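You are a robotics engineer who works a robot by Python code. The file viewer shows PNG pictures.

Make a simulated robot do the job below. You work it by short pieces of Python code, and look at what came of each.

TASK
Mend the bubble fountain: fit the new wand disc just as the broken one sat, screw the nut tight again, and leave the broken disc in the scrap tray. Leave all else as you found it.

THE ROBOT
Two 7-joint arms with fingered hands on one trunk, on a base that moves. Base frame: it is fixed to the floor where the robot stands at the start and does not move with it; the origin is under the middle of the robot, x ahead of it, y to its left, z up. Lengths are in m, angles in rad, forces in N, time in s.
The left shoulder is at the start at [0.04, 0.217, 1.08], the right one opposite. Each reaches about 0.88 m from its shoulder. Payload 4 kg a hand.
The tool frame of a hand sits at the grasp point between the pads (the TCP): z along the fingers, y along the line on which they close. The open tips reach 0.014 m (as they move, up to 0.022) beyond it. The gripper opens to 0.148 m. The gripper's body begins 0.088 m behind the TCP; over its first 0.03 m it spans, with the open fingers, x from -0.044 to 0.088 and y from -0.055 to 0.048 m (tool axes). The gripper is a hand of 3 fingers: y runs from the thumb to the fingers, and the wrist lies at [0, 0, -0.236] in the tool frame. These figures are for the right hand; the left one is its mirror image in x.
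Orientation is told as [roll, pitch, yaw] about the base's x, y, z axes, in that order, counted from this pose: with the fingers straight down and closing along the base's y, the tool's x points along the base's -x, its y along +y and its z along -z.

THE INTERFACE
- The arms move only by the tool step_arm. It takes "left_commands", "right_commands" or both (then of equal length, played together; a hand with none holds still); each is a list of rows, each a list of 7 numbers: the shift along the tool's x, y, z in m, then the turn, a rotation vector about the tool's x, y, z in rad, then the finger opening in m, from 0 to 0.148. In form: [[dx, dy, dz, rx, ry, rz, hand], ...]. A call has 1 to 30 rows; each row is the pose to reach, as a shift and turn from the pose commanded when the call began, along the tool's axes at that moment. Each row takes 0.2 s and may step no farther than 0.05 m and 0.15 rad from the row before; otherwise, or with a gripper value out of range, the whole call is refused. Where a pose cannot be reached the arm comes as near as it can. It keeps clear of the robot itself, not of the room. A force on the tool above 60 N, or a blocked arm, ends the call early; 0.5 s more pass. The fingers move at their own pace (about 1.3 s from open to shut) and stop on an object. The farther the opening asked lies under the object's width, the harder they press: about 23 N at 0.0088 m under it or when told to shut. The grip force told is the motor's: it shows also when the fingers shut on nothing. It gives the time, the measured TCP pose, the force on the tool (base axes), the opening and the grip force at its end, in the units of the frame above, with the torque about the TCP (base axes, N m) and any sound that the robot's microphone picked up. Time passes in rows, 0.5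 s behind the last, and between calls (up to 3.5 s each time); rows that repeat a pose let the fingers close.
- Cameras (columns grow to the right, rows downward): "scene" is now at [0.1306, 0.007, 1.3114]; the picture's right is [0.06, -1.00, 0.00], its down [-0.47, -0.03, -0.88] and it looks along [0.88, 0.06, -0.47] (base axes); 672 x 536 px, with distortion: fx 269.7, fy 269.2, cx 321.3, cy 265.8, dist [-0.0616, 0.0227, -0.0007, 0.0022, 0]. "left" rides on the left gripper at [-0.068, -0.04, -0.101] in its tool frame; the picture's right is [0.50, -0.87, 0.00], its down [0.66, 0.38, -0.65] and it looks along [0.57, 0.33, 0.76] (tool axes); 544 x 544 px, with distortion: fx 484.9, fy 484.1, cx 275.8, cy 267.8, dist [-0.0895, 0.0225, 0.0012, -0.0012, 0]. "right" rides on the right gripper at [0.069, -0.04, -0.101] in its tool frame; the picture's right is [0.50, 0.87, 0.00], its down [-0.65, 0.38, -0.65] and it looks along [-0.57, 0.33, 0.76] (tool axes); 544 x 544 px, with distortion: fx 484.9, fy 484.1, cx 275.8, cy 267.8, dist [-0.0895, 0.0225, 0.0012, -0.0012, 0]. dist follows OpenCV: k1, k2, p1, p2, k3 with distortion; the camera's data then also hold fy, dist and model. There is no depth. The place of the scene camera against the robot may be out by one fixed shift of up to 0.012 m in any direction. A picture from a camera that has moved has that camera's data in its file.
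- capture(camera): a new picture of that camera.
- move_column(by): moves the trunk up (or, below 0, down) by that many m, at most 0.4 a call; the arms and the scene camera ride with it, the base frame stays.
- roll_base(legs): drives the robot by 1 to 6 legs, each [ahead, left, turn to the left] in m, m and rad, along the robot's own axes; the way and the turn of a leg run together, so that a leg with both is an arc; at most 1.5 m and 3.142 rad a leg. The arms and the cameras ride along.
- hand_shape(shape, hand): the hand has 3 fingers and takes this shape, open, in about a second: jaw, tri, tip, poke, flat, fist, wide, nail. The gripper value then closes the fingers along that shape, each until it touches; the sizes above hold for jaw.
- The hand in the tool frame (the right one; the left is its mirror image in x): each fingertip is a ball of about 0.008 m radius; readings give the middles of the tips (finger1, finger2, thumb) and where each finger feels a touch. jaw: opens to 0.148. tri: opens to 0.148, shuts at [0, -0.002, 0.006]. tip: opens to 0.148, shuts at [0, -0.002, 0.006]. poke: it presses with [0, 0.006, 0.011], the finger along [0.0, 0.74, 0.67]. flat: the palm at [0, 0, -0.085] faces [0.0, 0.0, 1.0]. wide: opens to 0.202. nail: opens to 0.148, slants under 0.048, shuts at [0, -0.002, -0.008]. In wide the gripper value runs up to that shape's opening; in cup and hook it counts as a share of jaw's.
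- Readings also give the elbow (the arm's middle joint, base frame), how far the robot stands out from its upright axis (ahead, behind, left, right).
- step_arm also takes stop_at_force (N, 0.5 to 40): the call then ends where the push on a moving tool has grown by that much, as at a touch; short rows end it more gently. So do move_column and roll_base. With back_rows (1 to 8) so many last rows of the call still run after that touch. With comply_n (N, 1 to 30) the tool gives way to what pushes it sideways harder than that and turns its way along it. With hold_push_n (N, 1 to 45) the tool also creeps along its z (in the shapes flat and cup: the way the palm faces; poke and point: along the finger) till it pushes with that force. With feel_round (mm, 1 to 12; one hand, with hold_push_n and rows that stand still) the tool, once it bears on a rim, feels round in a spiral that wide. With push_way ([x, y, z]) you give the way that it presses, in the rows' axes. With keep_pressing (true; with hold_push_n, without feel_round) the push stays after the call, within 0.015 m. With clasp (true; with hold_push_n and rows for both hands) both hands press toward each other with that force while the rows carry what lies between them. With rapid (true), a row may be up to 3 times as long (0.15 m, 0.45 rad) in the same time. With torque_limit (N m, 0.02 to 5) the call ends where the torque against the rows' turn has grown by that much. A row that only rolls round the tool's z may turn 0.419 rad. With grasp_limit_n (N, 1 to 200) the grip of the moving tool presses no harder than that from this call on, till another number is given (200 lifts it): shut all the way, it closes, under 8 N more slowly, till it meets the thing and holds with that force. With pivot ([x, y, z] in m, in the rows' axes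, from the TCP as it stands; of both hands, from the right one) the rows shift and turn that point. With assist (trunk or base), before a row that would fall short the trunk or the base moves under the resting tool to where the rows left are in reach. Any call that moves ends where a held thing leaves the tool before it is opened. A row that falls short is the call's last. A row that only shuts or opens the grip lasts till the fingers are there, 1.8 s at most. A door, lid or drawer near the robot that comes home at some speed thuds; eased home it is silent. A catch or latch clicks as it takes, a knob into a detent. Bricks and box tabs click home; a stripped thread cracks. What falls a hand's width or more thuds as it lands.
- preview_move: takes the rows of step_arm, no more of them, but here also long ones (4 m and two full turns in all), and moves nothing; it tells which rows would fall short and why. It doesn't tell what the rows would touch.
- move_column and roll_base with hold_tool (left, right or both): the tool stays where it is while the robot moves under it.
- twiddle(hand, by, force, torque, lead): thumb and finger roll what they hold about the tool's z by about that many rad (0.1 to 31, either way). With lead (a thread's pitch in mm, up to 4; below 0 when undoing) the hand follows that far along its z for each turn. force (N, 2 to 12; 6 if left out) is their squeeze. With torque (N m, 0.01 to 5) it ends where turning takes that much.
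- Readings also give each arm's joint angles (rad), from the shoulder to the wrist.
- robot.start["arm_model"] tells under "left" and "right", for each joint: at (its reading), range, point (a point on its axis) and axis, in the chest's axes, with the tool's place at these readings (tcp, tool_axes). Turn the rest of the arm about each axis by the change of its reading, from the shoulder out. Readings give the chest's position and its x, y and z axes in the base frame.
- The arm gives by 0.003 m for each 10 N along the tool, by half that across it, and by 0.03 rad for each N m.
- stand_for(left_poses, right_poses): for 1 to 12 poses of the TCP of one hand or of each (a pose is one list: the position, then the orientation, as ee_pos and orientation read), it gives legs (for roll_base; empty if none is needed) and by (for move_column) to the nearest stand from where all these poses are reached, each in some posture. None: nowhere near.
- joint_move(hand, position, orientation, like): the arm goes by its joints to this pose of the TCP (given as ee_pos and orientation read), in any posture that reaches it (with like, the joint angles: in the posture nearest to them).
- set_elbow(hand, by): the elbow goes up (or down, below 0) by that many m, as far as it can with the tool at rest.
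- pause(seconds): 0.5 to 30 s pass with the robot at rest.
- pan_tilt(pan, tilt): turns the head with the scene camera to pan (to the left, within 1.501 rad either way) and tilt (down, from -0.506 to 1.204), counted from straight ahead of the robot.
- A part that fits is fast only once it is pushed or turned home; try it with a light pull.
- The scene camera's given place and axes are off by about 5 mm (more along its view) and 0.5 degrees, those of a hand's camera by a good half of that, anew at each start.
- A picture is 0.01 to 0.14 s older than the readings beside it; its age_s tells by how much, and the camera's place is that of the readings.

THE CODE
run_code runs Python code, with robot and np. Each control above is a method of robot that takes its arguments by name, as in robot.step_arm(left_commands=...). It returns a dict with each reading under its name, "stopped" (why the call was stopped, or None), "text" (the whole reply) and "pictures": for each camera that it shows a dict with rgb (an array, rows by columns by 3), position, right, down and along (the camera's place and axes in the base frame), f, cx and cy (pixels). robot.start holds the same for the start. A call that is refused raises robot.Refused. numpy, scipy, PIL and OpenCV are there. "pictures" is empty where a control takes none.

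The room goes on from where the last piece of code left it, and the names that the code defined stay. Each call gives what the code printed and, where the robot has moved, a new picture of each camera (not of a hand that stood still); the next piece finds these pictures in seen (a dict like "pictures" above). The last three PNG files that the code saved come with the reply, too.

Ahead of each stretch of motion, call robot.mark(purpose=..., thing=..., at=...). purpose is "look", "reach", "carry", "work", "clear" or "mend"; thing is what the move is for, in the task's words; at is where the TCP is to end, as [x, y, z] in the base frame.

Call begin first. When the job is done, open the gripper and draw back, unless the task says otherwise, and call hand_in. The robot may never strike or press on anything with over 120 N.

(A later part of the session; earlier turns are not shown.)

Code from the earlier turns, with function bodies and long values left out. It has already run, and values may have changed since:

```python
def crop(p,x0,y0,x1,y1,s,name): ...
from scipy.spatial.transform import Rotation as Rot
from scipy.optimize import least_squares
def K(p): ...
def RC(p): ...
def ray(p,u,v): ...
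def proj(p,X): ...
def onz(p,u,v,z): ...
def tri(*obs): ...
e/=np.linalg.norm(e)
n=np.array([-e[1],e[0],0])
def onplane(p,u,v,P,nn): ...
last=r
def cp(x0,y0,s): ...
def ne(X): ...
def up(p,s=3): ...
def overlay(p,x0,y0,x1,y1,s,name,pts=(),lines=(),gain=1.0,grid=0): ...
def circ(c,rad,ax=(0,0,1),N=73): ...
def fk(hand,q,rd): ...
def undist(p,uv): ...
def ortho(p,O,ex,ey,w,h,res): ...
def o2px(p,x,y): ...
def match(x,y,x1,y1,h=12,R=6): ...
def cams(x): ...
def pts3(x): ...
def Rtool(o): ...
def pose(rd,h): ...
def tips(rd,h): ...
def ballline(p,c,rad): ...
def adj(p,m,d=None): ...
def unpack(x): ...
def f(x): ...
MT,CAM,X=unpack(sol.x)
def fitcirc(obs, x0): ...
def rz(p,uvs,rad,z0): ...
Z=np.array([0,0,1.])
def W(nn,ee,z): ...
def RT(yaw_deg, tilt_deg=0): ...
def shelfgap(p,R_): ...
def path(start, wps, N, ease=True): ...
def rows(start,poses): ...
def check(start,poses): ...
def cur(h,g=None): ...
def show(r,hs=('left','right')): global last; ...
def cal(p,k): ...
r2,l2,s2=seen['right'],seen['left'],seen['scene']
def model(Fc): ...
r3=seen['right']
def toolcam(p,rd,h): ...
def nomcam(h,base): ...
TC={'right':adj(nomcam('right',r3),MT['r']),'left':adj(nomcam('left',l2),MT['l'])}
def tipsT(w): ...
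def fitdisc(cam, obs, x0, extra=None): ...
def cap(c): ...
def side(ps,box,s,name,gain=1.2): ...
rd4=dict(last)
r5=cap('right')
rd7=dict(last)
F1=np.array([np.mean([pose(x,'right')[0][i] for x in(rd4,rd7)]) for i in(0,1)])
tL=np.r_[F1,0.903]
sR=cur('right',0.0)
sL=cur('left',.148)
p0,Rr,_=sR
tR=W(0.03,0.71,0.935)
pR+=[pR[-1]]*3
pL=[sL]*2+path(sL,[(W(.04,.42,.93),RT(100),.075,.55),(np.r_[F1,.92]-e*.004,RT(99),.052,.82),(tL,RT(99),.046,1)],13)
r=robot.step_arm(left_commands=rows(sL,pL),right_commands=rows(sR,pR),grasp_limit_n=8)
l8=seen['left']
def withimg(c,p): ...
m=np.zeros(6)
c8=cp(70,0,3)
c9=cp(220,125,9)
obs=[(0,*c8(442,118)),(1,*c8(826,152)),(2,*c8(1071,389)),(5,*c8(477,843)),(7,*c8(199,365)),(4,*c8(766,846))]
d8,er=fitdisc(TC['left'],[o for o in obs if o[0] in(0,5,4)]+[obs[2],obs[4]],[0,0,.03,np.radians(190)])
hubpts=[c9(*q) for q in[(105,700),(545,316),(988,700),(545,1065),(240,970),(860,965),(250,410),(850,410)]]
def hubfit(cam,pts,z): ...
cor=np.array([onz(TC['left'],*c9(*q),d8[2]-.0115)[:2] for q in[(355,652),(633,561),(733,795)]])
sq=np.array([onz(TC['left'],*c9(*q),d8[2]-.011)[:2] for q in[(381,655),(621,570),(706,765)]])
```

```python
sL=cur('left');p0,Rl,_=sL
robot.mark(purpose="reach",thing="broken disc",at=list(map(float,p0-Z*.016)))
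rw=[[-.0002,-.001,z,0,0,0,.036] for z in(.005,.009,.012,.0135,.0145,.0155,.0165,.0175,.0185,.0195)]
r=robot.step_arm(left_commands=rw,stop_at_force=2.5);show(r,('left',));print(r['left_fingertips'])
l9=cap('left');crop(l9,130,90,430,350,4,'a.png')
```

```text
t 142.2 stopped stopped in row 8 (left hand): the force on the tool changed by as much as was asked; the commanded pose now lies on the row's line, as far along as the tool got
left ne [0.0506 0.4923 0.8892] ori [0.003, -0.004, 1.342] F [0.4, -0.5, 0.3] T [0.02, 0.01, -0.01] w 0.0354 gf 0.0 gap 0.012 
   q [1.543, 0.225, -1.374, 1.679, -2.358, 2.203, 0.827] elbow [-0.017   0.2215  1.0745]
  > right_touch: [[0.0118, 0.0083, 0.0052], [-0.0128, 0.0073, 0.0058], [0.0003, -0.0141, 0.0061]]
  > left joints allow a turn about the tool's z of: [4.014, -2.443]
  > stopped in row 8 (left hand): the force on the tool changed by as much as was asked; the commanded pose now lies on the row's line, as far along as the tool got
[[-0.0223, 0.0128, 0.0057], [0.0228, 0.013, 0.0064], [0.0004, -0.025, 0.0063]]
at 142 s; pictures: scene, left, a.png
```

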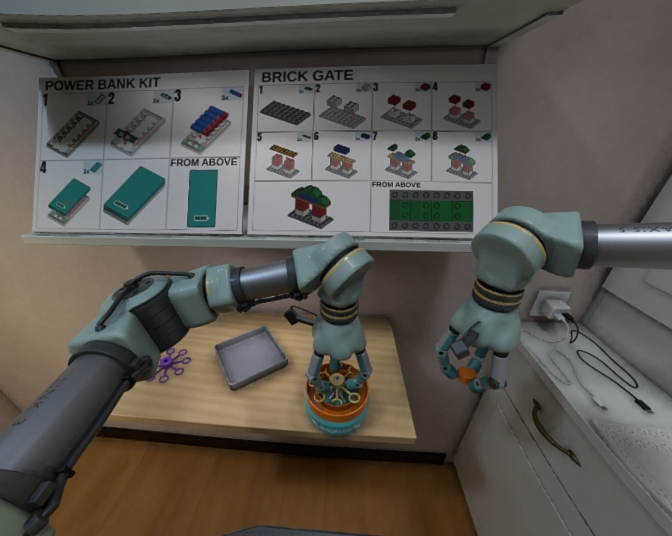

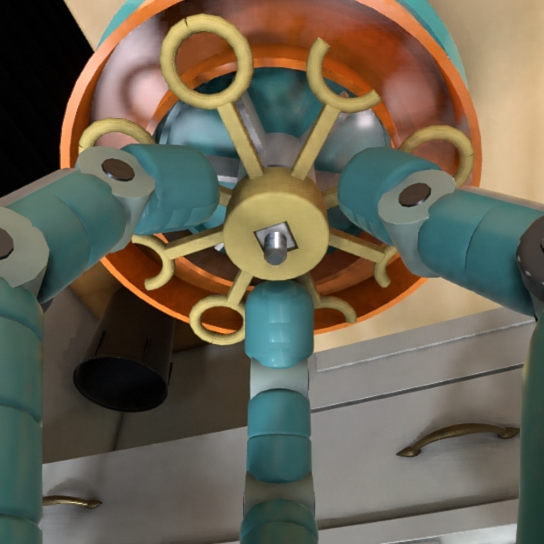

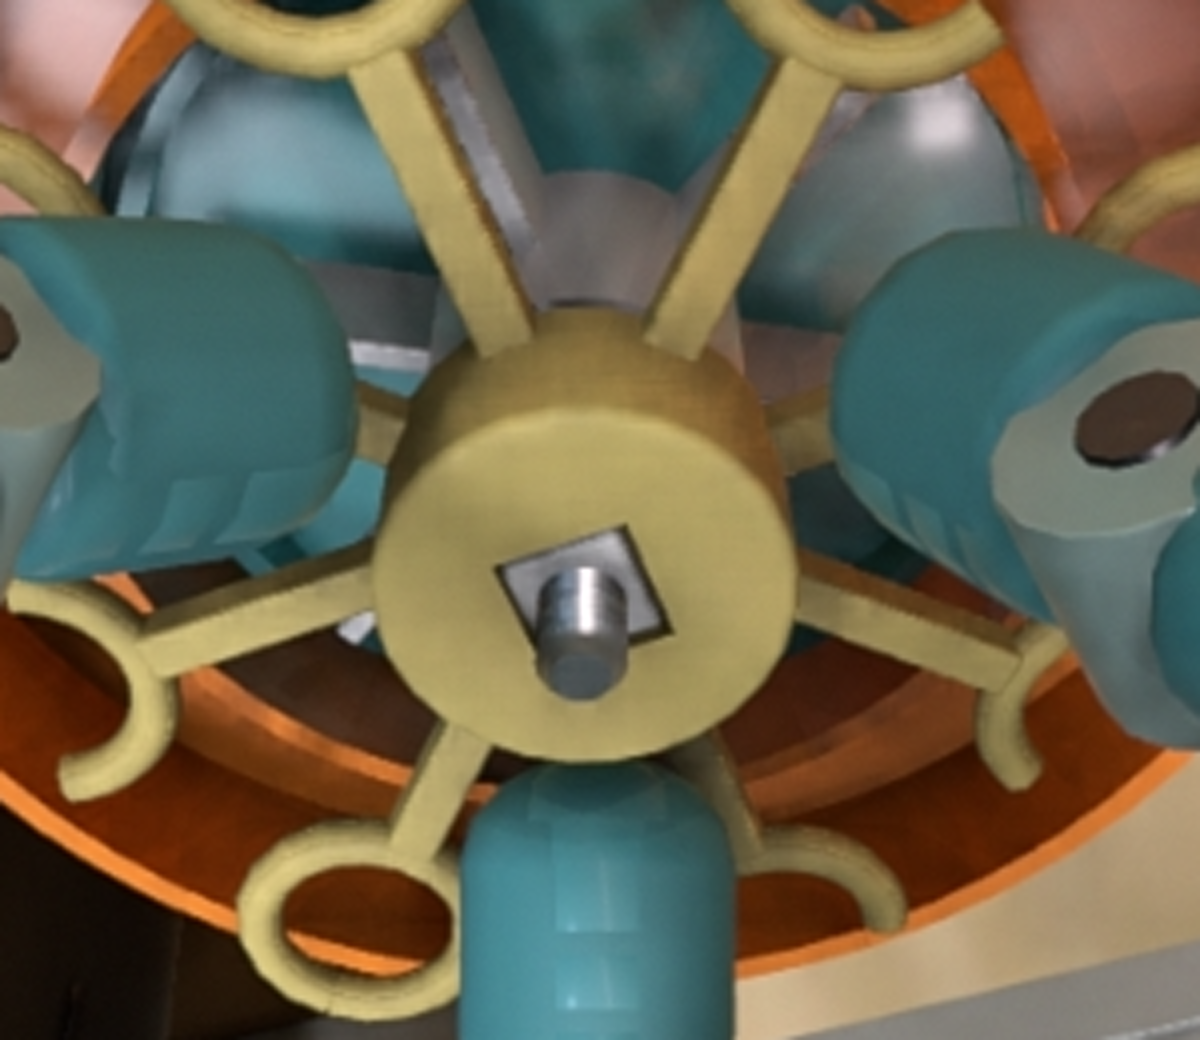

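```python
robot.mark(purpose="reach",thing="broken disc",at=last['left_ee_pos'])
r=robot.step_arm(left_commands=[[-.0002,.0004,0,0,0,0,0.0]],grasp_limit_n=8);show(r,('left',));print(r['left_fingertips'])
l10=cap('left');rd10=dict(last);crop(l10,130,90,430,350,4,'a.png')
```

```text
t 143.1 stopped None
left ne [0.0501 0.4917 0.8895] ori [0.003, -0.002, 1.342] F [0.0, 0.4, 2.5] T [0.02, -0.01, 0.02] w 0.0224 gf 5.5 gap 0.012 
   q [1.543, 0.227, -1.374, 1.681, -2.356, 2.203, 0.827] elbow [-0.017   0.2215  1.0745]
  > left_touch: [[-0.0125, 0.0098, 0.0102], [0.0115, 0.0082, 0.0072], [0.002, -0.0159, 0.0097]]
  > right_touch: [[0.0131, 0.0075, 0.0064], [-0.0123, 0.008, 0.0056], [-0.0002, -0.0139, 0.0067]]
  > left joints allow a turn about the tool's z of: [4.014, -2.443]
[[-0.0176, 0.0101, 0.0076], [0.0184, 0.0113, 0.0073], [0.0002, -0.0204, 0.0067]]
at 143 s; pictures: scene, left, a.png
```

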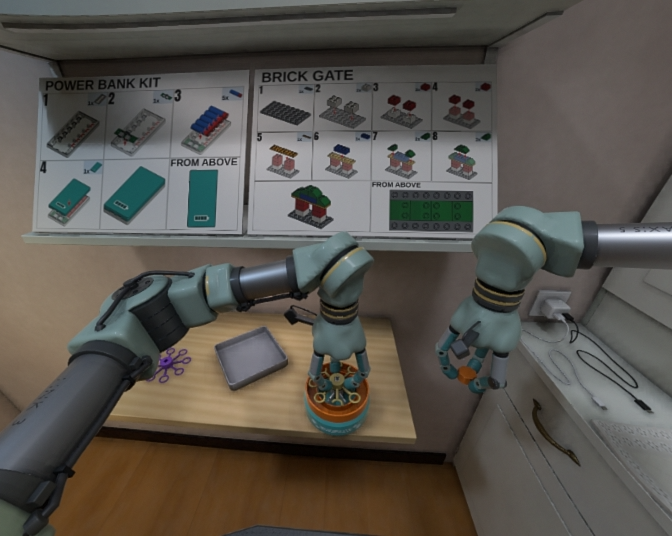

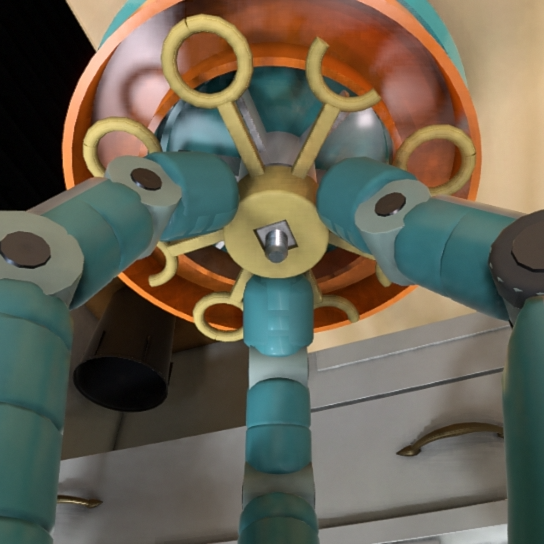

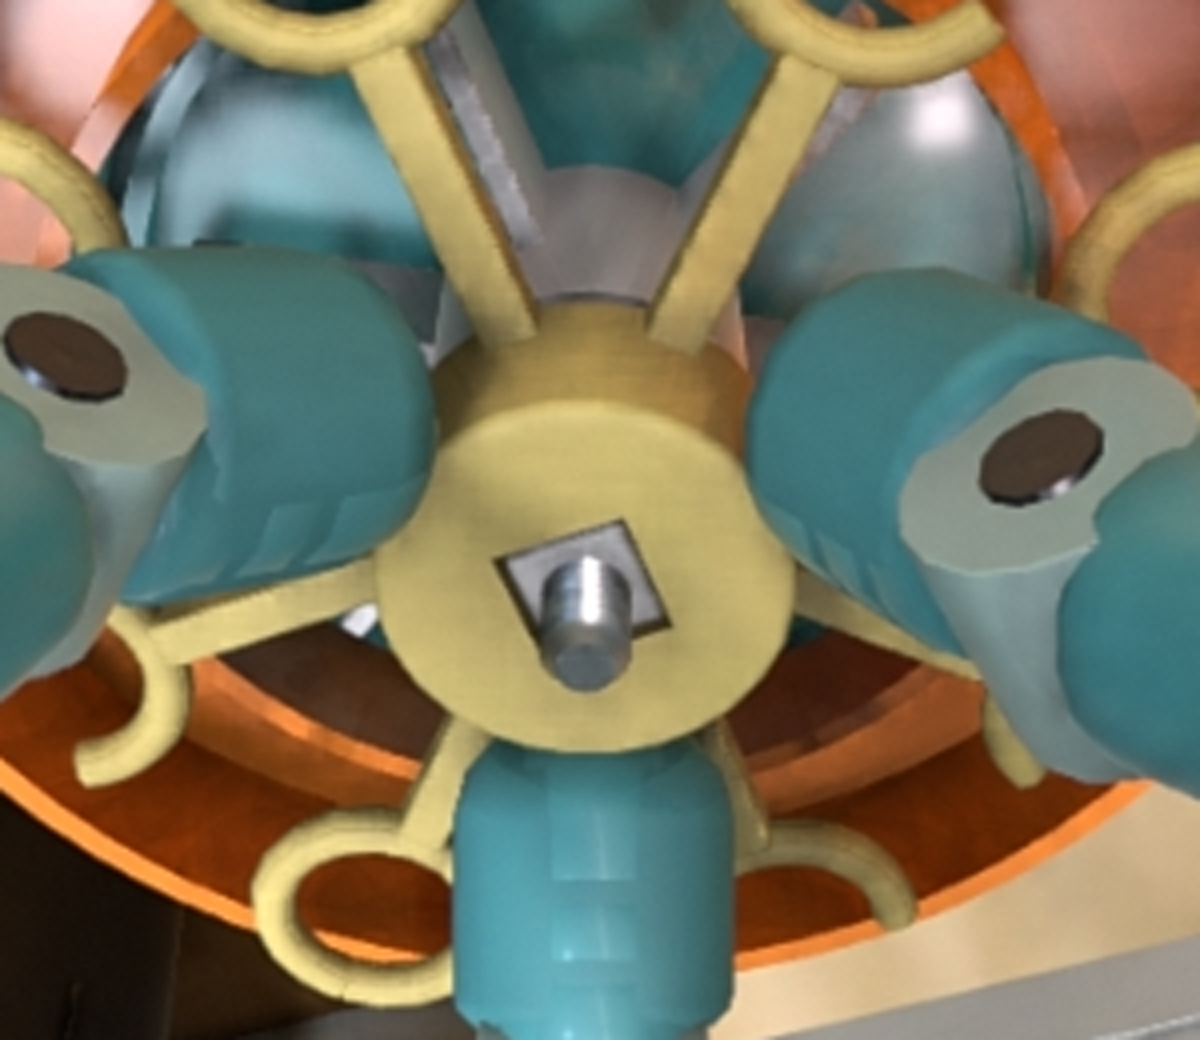

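```python
SEAT=pose(last,'left')
robot.mark(purpose="carry",thing="broken disc",at=list(map(float,SEAT[0]+Z*.034)))
r=robot.step_arm(left_commands=[[0,0,-z,0,0,0,0.0] for z in(.003,.008,.013,.018,.024,.029,.034)],stop_at_force=8);show(r,('left',));print(r['left_fingertips'])
l11=cap('left');rd11=dict(last);crop(l11,130,50,430,350,4,'a.png')
```

```text
t 145.0 stopped None
left ne [0.0496 0.4932 0.9219] ori [0.003, -0.002, 1.342] F [-0.5, -0.6, -0.2] T [-0.02, -0.01, -0.03] w 0.023 gf 8.3 gap 0.019 
   q [1.611, 0.222, -1.358, 1.663, -2.313, 2.239, 0.805] elbow [-0.0177  0.2253  1.1001]
  > left_touch: [[-0.0116, 0.0078, 0.0059], [0.0132, 0.007, 0.0086], [0.0001, -0.0133, 0.0063]]
  > right_touch: [[0.0132, 0.0077, 0.0063], [-0.0134, 0.0078, 0.0057], [-0.0001, -0.0144, 0.0064]]
  > left joints allow a turn about the tool's z of: [4.014, -2.443]
[[-0.016, 0.009, 0.0062], [0.0166, 0.0099, 0.0059], [0.0002, -0.0179, 0.0052]]
at 145 s; pictures: scene, left, a.png
```

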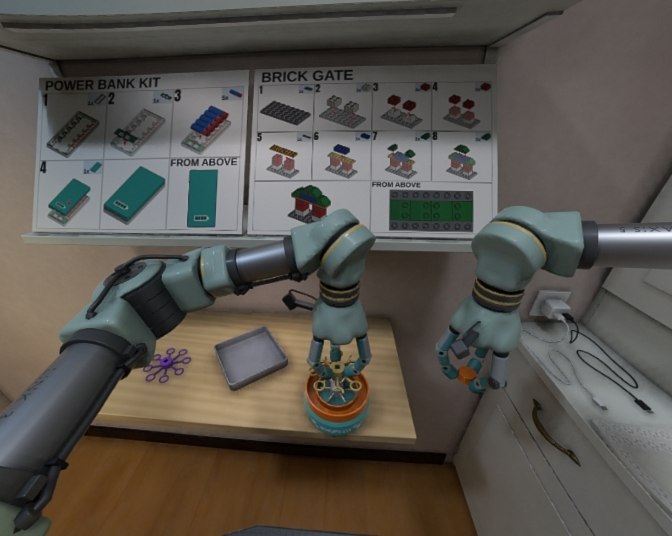

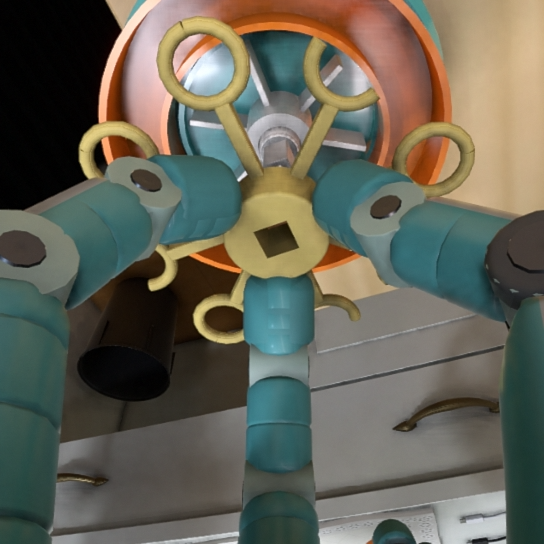

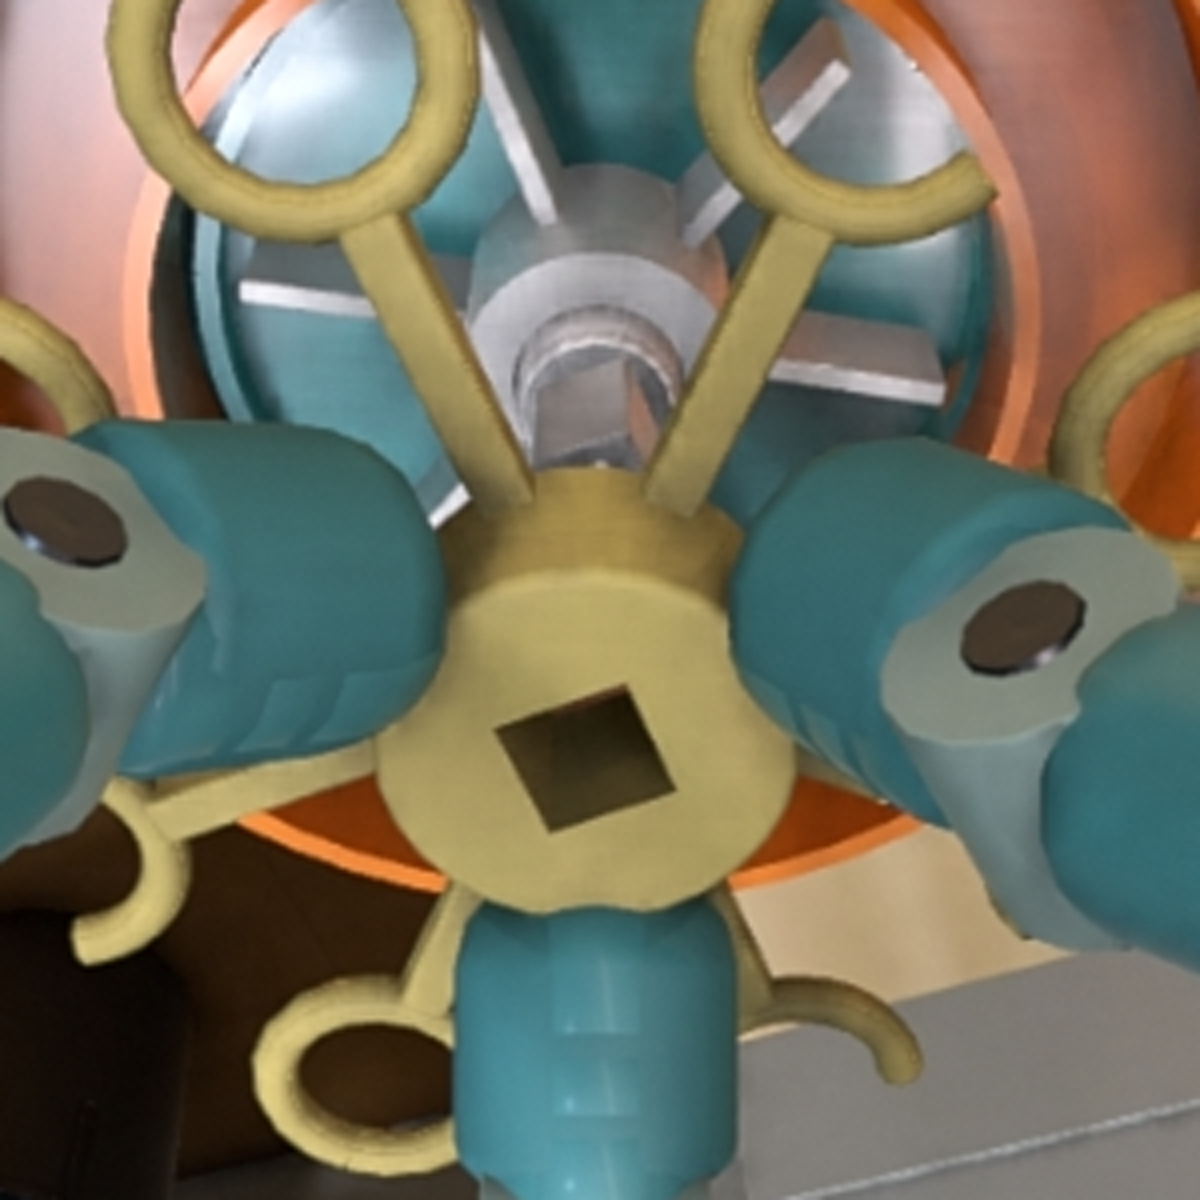

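```python
cr3=cal(r3,'r');cl2=cal(l2,'l');cr5=cal(r5,'r');cr2=cal(r2,'r')
# rim corners (middle of the rim): near, right, far, left
tc={}
tc['near']=tri((cl2,394,96),(cr3,420,407),(CAM['s1'],*cp(85,300,5)(735,424)),(CAM['r0'],322,416))
tc['right']=tri((cr3,236,362),(cr2,370,313),(CAM['s1'],*cp(85,300,5)(1010,298)),(CAM['r0'],168,394))
tc['far']=tri((cr3,172,459),(CAM['s1'],*cp(85,300,5)(898,133)),(CAM['r0'],152,467))
tc['left']=tri((cr3,322,490),(cr2,427,457),(CAM['s1'],*cp(85,300,5)(650,235)))
for k,(X,er) in tc.items():print(k,ne(X),er)
Cn=np.array([v[0] for v in tc.values()]);print(ne(Cn.mean(0)),np.linalg.norm(Cn-np.roll(Cn,1,0),axis=1))
overlay(cr3,150,310,440,510,4,'a.png',list(Cn),[np.vstack([Cn,Cn[:1]])],1.3)
overlay(cl2,370,0,544,260,4,'b.png',list(Cn),[np.vstack([Cn,Cn[:1]])],1)
```

```text
near [0.0687 0.2685 0.8211] [0.0021, 0.0026, 0.0027, 0.0008]
right [0.1447 0.3763 0.8255] [0.0016, 0.0017, 0.0013, 0.0015]
far [0.2554 0.2949 0.8212] [0.0015, 0.0003, 0.0012]
left [0.1747 0.1906 0.8226] [0.0026, 0.0024, 0.0024]
[0.1608 0.2826 0.8226] [0.1316 0.1319 0.1375 0.1319]
at 145 s; pictures: a.png, b.png
```

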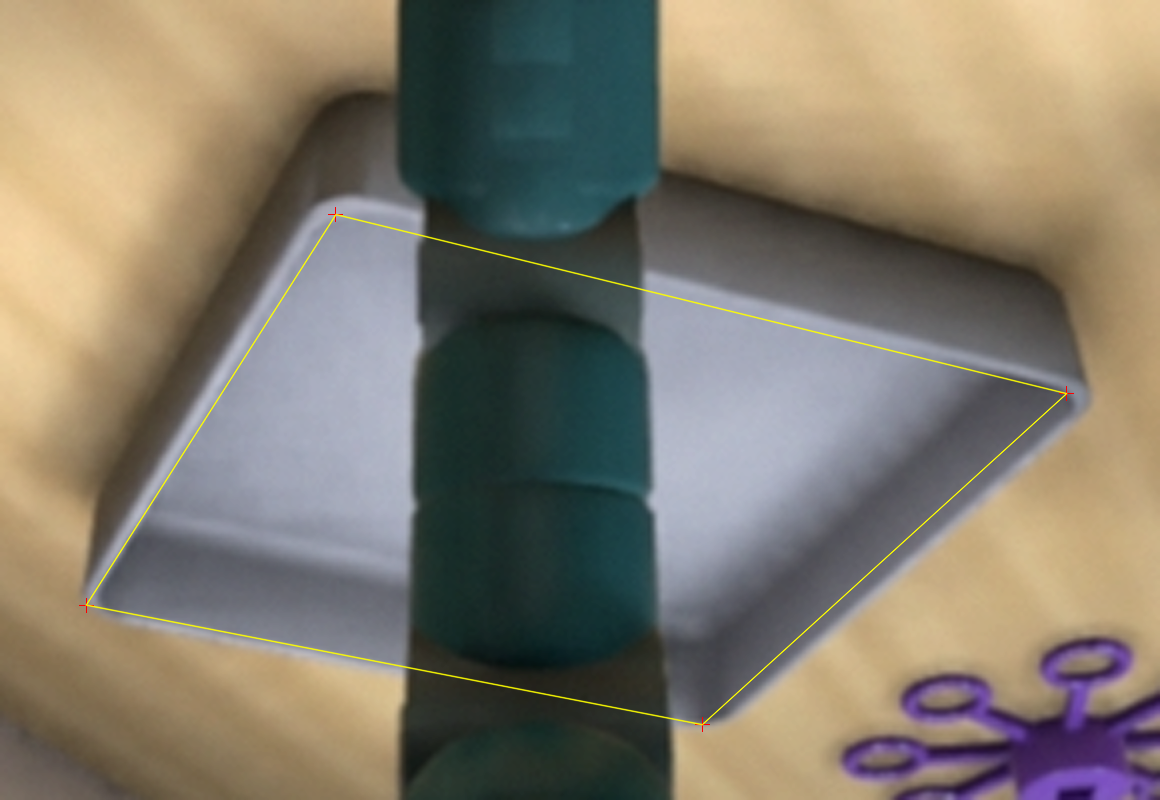

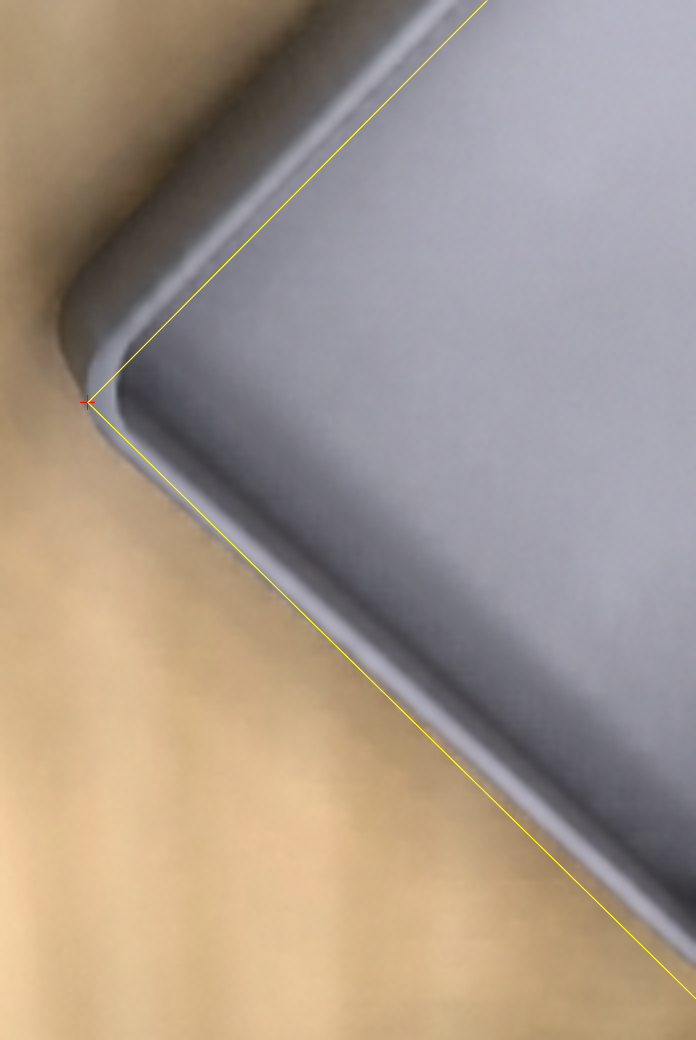

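```python
Tc=Cn.mean(0);u1=(Cn[1]-Cn[0]+Cn[2]-Cn[3]);u1[2]=0;u1/=np.linalg.norm(u1);u2=np.cross(Z,u1)
dp=circ([0,0,.0185],.054)
def discclear(poses):
    o=[]
    for p,R_,g in poses:
        X=p+dp@R_.T;a=np.maximum(abs((X-Tc)@u1),abs((X-Tc)@u2))
        dt=np.hypot(np.maximum(abs(a-.0675)-.0015,0),np.maximum(X[:,2]-.823,0)).min()
        rr=np.linalg.norm(X[:,:2]-F1,axis=1);df=min(np.hypot(np.maximum(rr-.062,0),np.maximum(X[:,2]-.864,0)).min(),np.hypot(np.maximum(rr-.004,0),np.maximum(X[:,2]-.891,0)).min())
        o.append([dt,df,X[:,2].min(),shelfgap(p,R_)])
    return np.array(o)
sL=cur('left',0.0)
tL=W(.145,.281,.846)
pL=path(sL,[(W(.058,.41,.918),RT(104,5),0,.3),(W(.128,.295,.885),RT(116,21),0,.68),(W(.143,.282,.862),RT(119,22),0,.86),(tL,RT(119,20),0,1)],15)
print(check(sL,pL));print(discclear(pL))
print(robot.preview_move(left_commands=rows(sL,pL))['text'])
assert discclear(pL)[:,[0,1,3]].min()>0.004
robot.mark(purpose="carry",thing="broken disc",at=list(map(float,tL)))
r=robot.step_arm(left_commands=rows(sL,pL));show(r,('left',))
```

```text
step 0.036 turn 0.095 shelf gap 0.013 (end 0.013)
[[0.1177 0.0391 0.9031 0.021 ]
 [0.1119 0.0282 0.9022 0.0235]
 [0.1044 0.0142 0.9005 0.0258]
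 [0.0959 0.0102 0.8981 0.0277]
 [0.0876 0.0252 0.895  0.029 ]
 [0.0786 0.0282 0.8892 0.0293]
 [0.0657 0.0346 0.8792 0.0284]
 [0.0488 0.0617 0.8671 0.0268]
 [0.033  0.0881 0.8553 0.0234]
 [0.0225 0.1032 0.8455 0.0179]
 [0.0138 0.1127 0.8354 0.0143]
 [0.0086 0.1177 0.8262 0.0142]
 [0.0071 0.1189 0.8193 0.015 ]
 [0.0064 0.1194 0.814  0.0143]
 [0.0062 0.1195 0.8101 0.0134]]
every row is in reach
left fingertips at the last pose, as now bent (base frame): [[0.699, -0.039, 0.835], [0.702, -0.073, 0.841], [0.727, -0.052, 0.846]]
t 149.2 stopped None
left ne [0.1454 0.2796 0.8481] ori [-0.309, 0.171, 1.662] F [0.0, -0.1, -0.9] T [0.05, -0.01, 0.0] w 0.023 gf 8.1 gap 0.012 
   q [1.377, 0.747, -1.309, 1.855, -2.59, 1.894, 0.953] elbow [-0.0956  0.0543  1.0291]
  > left_touch: [[-0.0119, 0.0082, 0.0056], [0.0135, 0.0069, 0.0074], [0.001, -0.0129, 0.005]]
  > right_touch: [[0.0135, 0.0088, 0.0059], [-0.0141, 0.0079, 0.006], [0.0002, -0.0143, 0.0061]]
  > left joints allow a turn about the tool's z of: [4.363, -2.269]
at 149 s; pictures: scene, left
```

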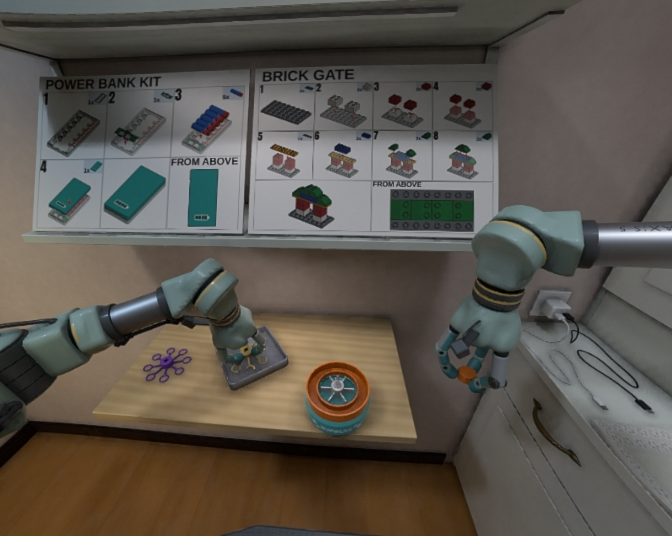

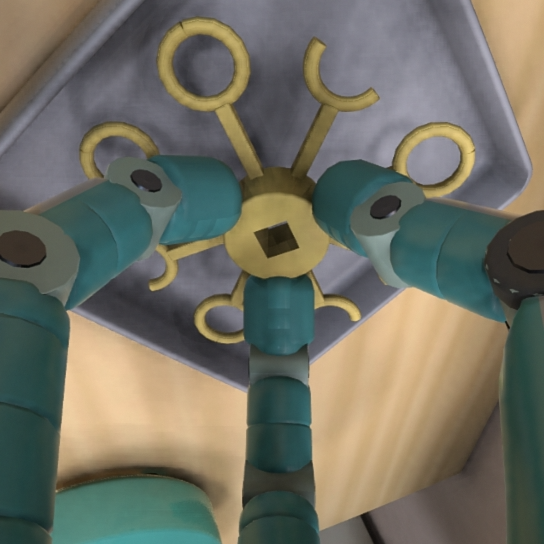

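```python
sL=cur('left',0.0);tL=W(.1455,.281,.8355)
pL=path(sL,[(tL,RT(119,17.5),0)],3)+[(tL,RT(119,17.5),.04)]
print(check(sL,pL))
robot.mark(purpose="carry",thing="broken disc",at=list(map(float,tL)))
r=robot.step_arm(left_commands=rows(sL,pL));show(r,('left',))
```

```text
step 0.005 turn 0.019 shelf gap 0.011 (end 0.011)
t 150.8 stopped None
left ne [0.1455 0.2825 0.8341] ori [-0.269, 0.144, 1.675] F [0.3, 0.1, 0.1] T [-0.02, 0.0, 0.0] w 0.0407 gf 0.1 gap 0.012 
   q [1.367, 0.724, -1.323, 1.806, -2.571, 1.899, 0.935] elbow [-0.0936  0.0542  1.0257]
  > right_touch: [[0.0129, 0.0081, 0.0064], [-0.0142, 0.0076, 0.0052], [0.0001, -0.0139, 0.0062]]
  > left joints allow a turn about the tool's z of: [4.363, -2.269]
at 151 s; pictures: scene, left
```

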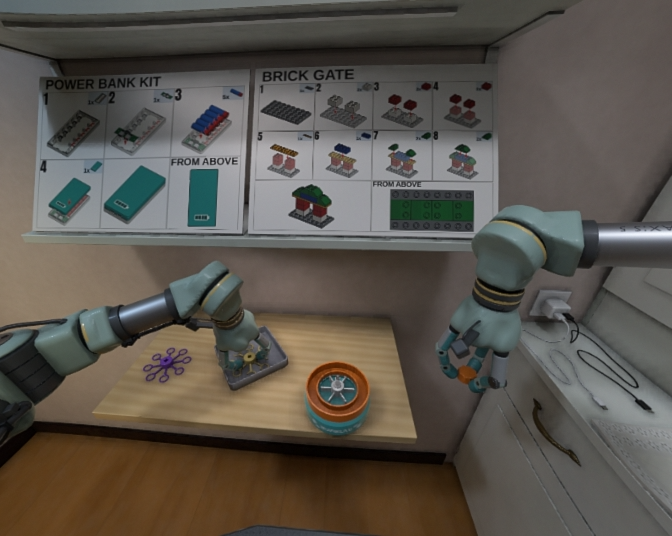

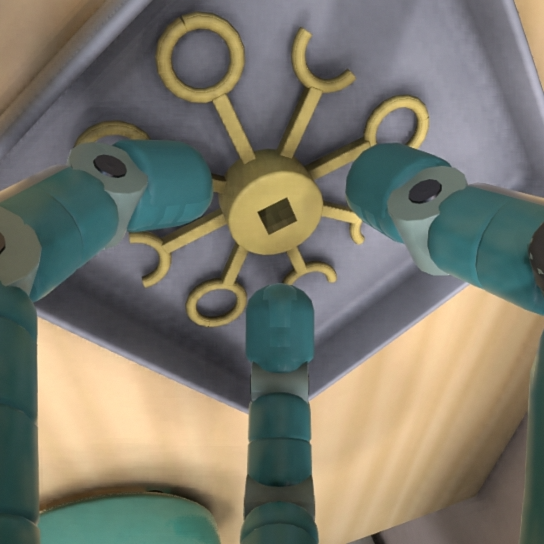

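```python
sL=cur('left',.04);nD,eD,_=ne(np.r_[0.7632,0.1328,0])
tL=W(nD-.004,eD,.834)
pL=path(sL,[(W(.134,.272,.856),RT(119,20),.04,.2),(W(.12,.19,.859),RT(119,18),.039,.5),(W(nD-.008,eD+.006,.848),RT(119,16),.037,.82),(tL,RT(119,14),.036,1)],12)
print(check(sL,pL),np.round([(p+tipsT(g)@R_.T)[:,2].min()-.008 for p,R_,g in pL],3))
print(robot.preview_move(left_commands=rows(sL,pL))['text'])
robot.mark(purpose="reach",thing="new wand disc",at=list(map(float,tL)))
r=robot.step_arm(left_commands=rows(sL,pL));show(r,('left',));print(r['left_fingertips'])
l12=cap('left');rd12=dict(last);crop(l12,70,0,490,380,3,'a.png')
```

```text
step 0.037 turn 0.018 shelf gap 0.013 (end 0.016) [0.821 0.829 0.835 0.836 0.838 0.838 0.837 0.833 0.829 0.825 0.82  0.815]
every row is in reach
left fingertips at the last pose, as now bent (base frame): [[0.745, 0.157, 0.823], [0.751, 0.109, 0.828], [0.789, 0.138, 0.834]]
t 153.9 stopped None
left ne [0.1219 0.0848 0.8329] ori [-0.217, 0.12, 1.672] F [0.3, 0.1, -0.3] T [0.03, 0.04, 0.0] w 0.0349 gf 0.1 gap 0.018 
   q [1.325, 1.098, -1.262, 1.67, -2.34, 1.747, 0.511] elbow [-0.1939 -0.0359  1.0399]
  > right_touch: [[0.0131, 0.0081, 0.0063], [-0.0137, 0.0076, 0.0061], [0.0006, -0.0138, 0.0065]]
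  > left joints allow a turn about the tool's z of: [3.665, -2.793]
[[-0.0221, 0.0134, 0.0057], [0.0218, 0.0132, 0.006], [0.0002, -0.0264, 0.006]]
at 154 s; pictures: scene, left, a.png
```

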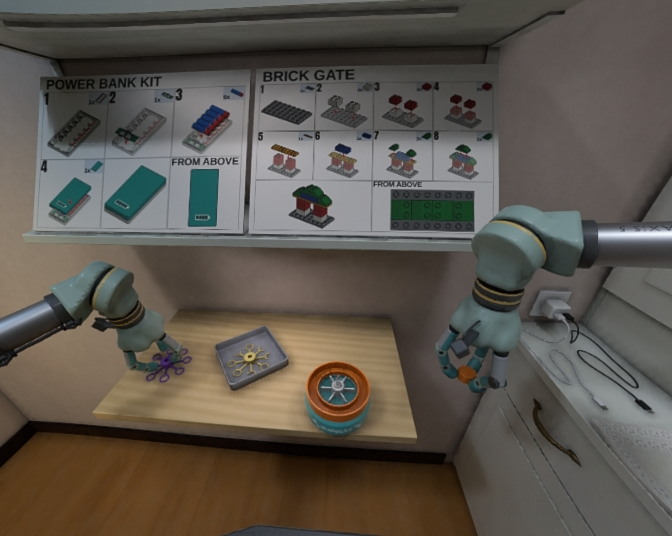

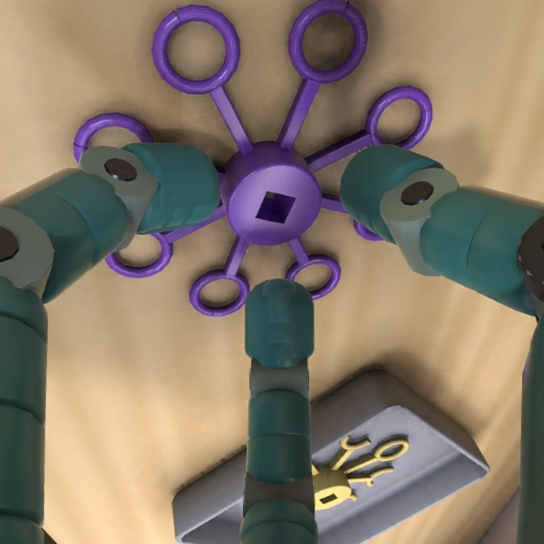

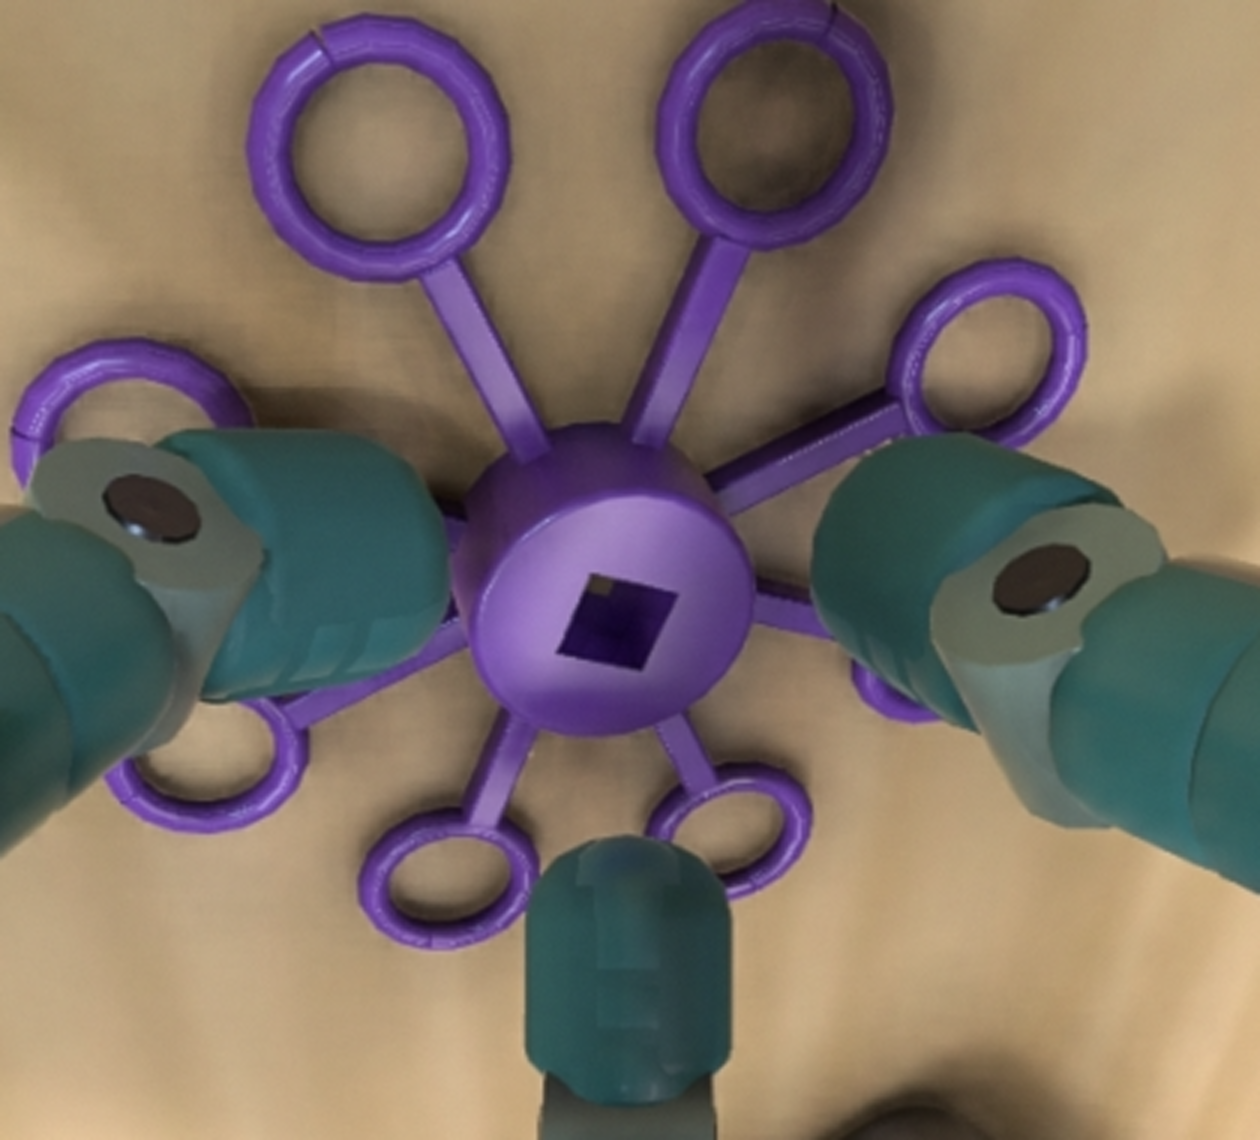

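```python
def discpts(x):
    # x: position of the hub-top centre, tilt x,y, phase (tool frame, z down). bore flats face phase+k*90
    Rd=Rot.from_rotvec([x[3],x[4],0]).as_matrix()@Rot.from_euler('z',x[5]).as_matrix()
    ring=np.array([[.0442*np.cos(k*np.pi/4),.0442*np.sin(k*np.pi/4),HD] for k in range(8)])
    cor=np.array([[.0046*a,.0046*b,0] for a,b in((1,1),(-1,1),(-1,-1),(1,-1))])
    return x[:3]+ring@Rd.T,x[:3]+cor@Rd.T,Rd
HD=.0115
def discfit(cam,rings,cors,hub,x0):
    def f(x):
        rg,co,Rd=discpts(x);pr=proj(cam,rg);pc=proj(cam,co);res=[]
        for uv in rings: res+=list((pr-uv)[np.linalg.norm(pr-uv,axis=1).argmin()]/1.0)
        for uv in cors: res+=list((pc-uv)[np.linalg.norm(pc-uv,axis=1).argmin()]/0.6)
        for uv in hub:
            o,d=ray(cam,*uv);X=o+d*((x[:3]-o)@Rd[:,2])/(d@Rd[:,2]);res.append((np.linalg.norm(X-x[:3])-.014)/.0002)
        return np.array(res)
    s=least_squares(f,x0,x_scale=[.001]*3+[.02]*3);return s.x,np.abs(s.fun).max()
def disclines(x):
    rg,co,Rd=discpts(x);return [circ(c,.0092,Rd[:,2]) for c in rg]+[np.vstack([co,co[:1]]),circ(x[:3],.014,Rd[:,2])]
def pr(x,er): print('pos',x[:3]*1000,'tilt deg',np.degrees(x[3:5]),'phase',np.degrees(x[5])%90,'res',round(er,2))
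x12,er=discfit(TC['left'],[c8(*q) for q in[(380,150),(774,122),(988,355),(449,879),(729,829),(206,752)]],[c8(*q) for q in[(590,572),(679,594),(643,672),(555,653)]],[c8(*q) for q in[(470,630),(625,496),(755,600),(610,738)]],[0,0,.02,0,0,np.radians(54)]);pr(x12,er)
c11=cp(130,50,4)
x11,er=discfit(TC['left'],[(204,62.5),(433.5,159.5),c11(365,1075),(120,157)][:3],[c11(*q) for q in[(495,730),(627,684),(677,790),(551,833)]],[c11(*q) for q in[(375,745),(586,567),(797,745),(500,897)]],[0,0,.006,0,0,np.radians(9)]);pr(x11,er)
p_,R_=pose(rd12,'left');print('world',ne(p_+R_@x12[:3]),'disc axis',R_@discpts(x12)[2][:,2])
overlay(withimg(TC['left'],l12),70,0,490,380,3,'a.png',[],disclines(x12),1)
overlay(withimg(TC['left'],l11),70,0,490,380,3,'b.png',[],disclines(x11),1)
```

```text
pos [-2.4155 -0.6714 18.8021] tilt deg [-11.8471  -8.6497] phase 52.395248352062175 res 2.34
pos [-2.1687 -0.9453  4.2132] tilt deg [-1.7261 -0.4912] phase 8.578177892283788 res 3.68
world [0.126  0.0824 0.8145] disc axis [ 0.0055  0.0306 -0.9995]
at 154 s; pictures: a.png, b.png
```

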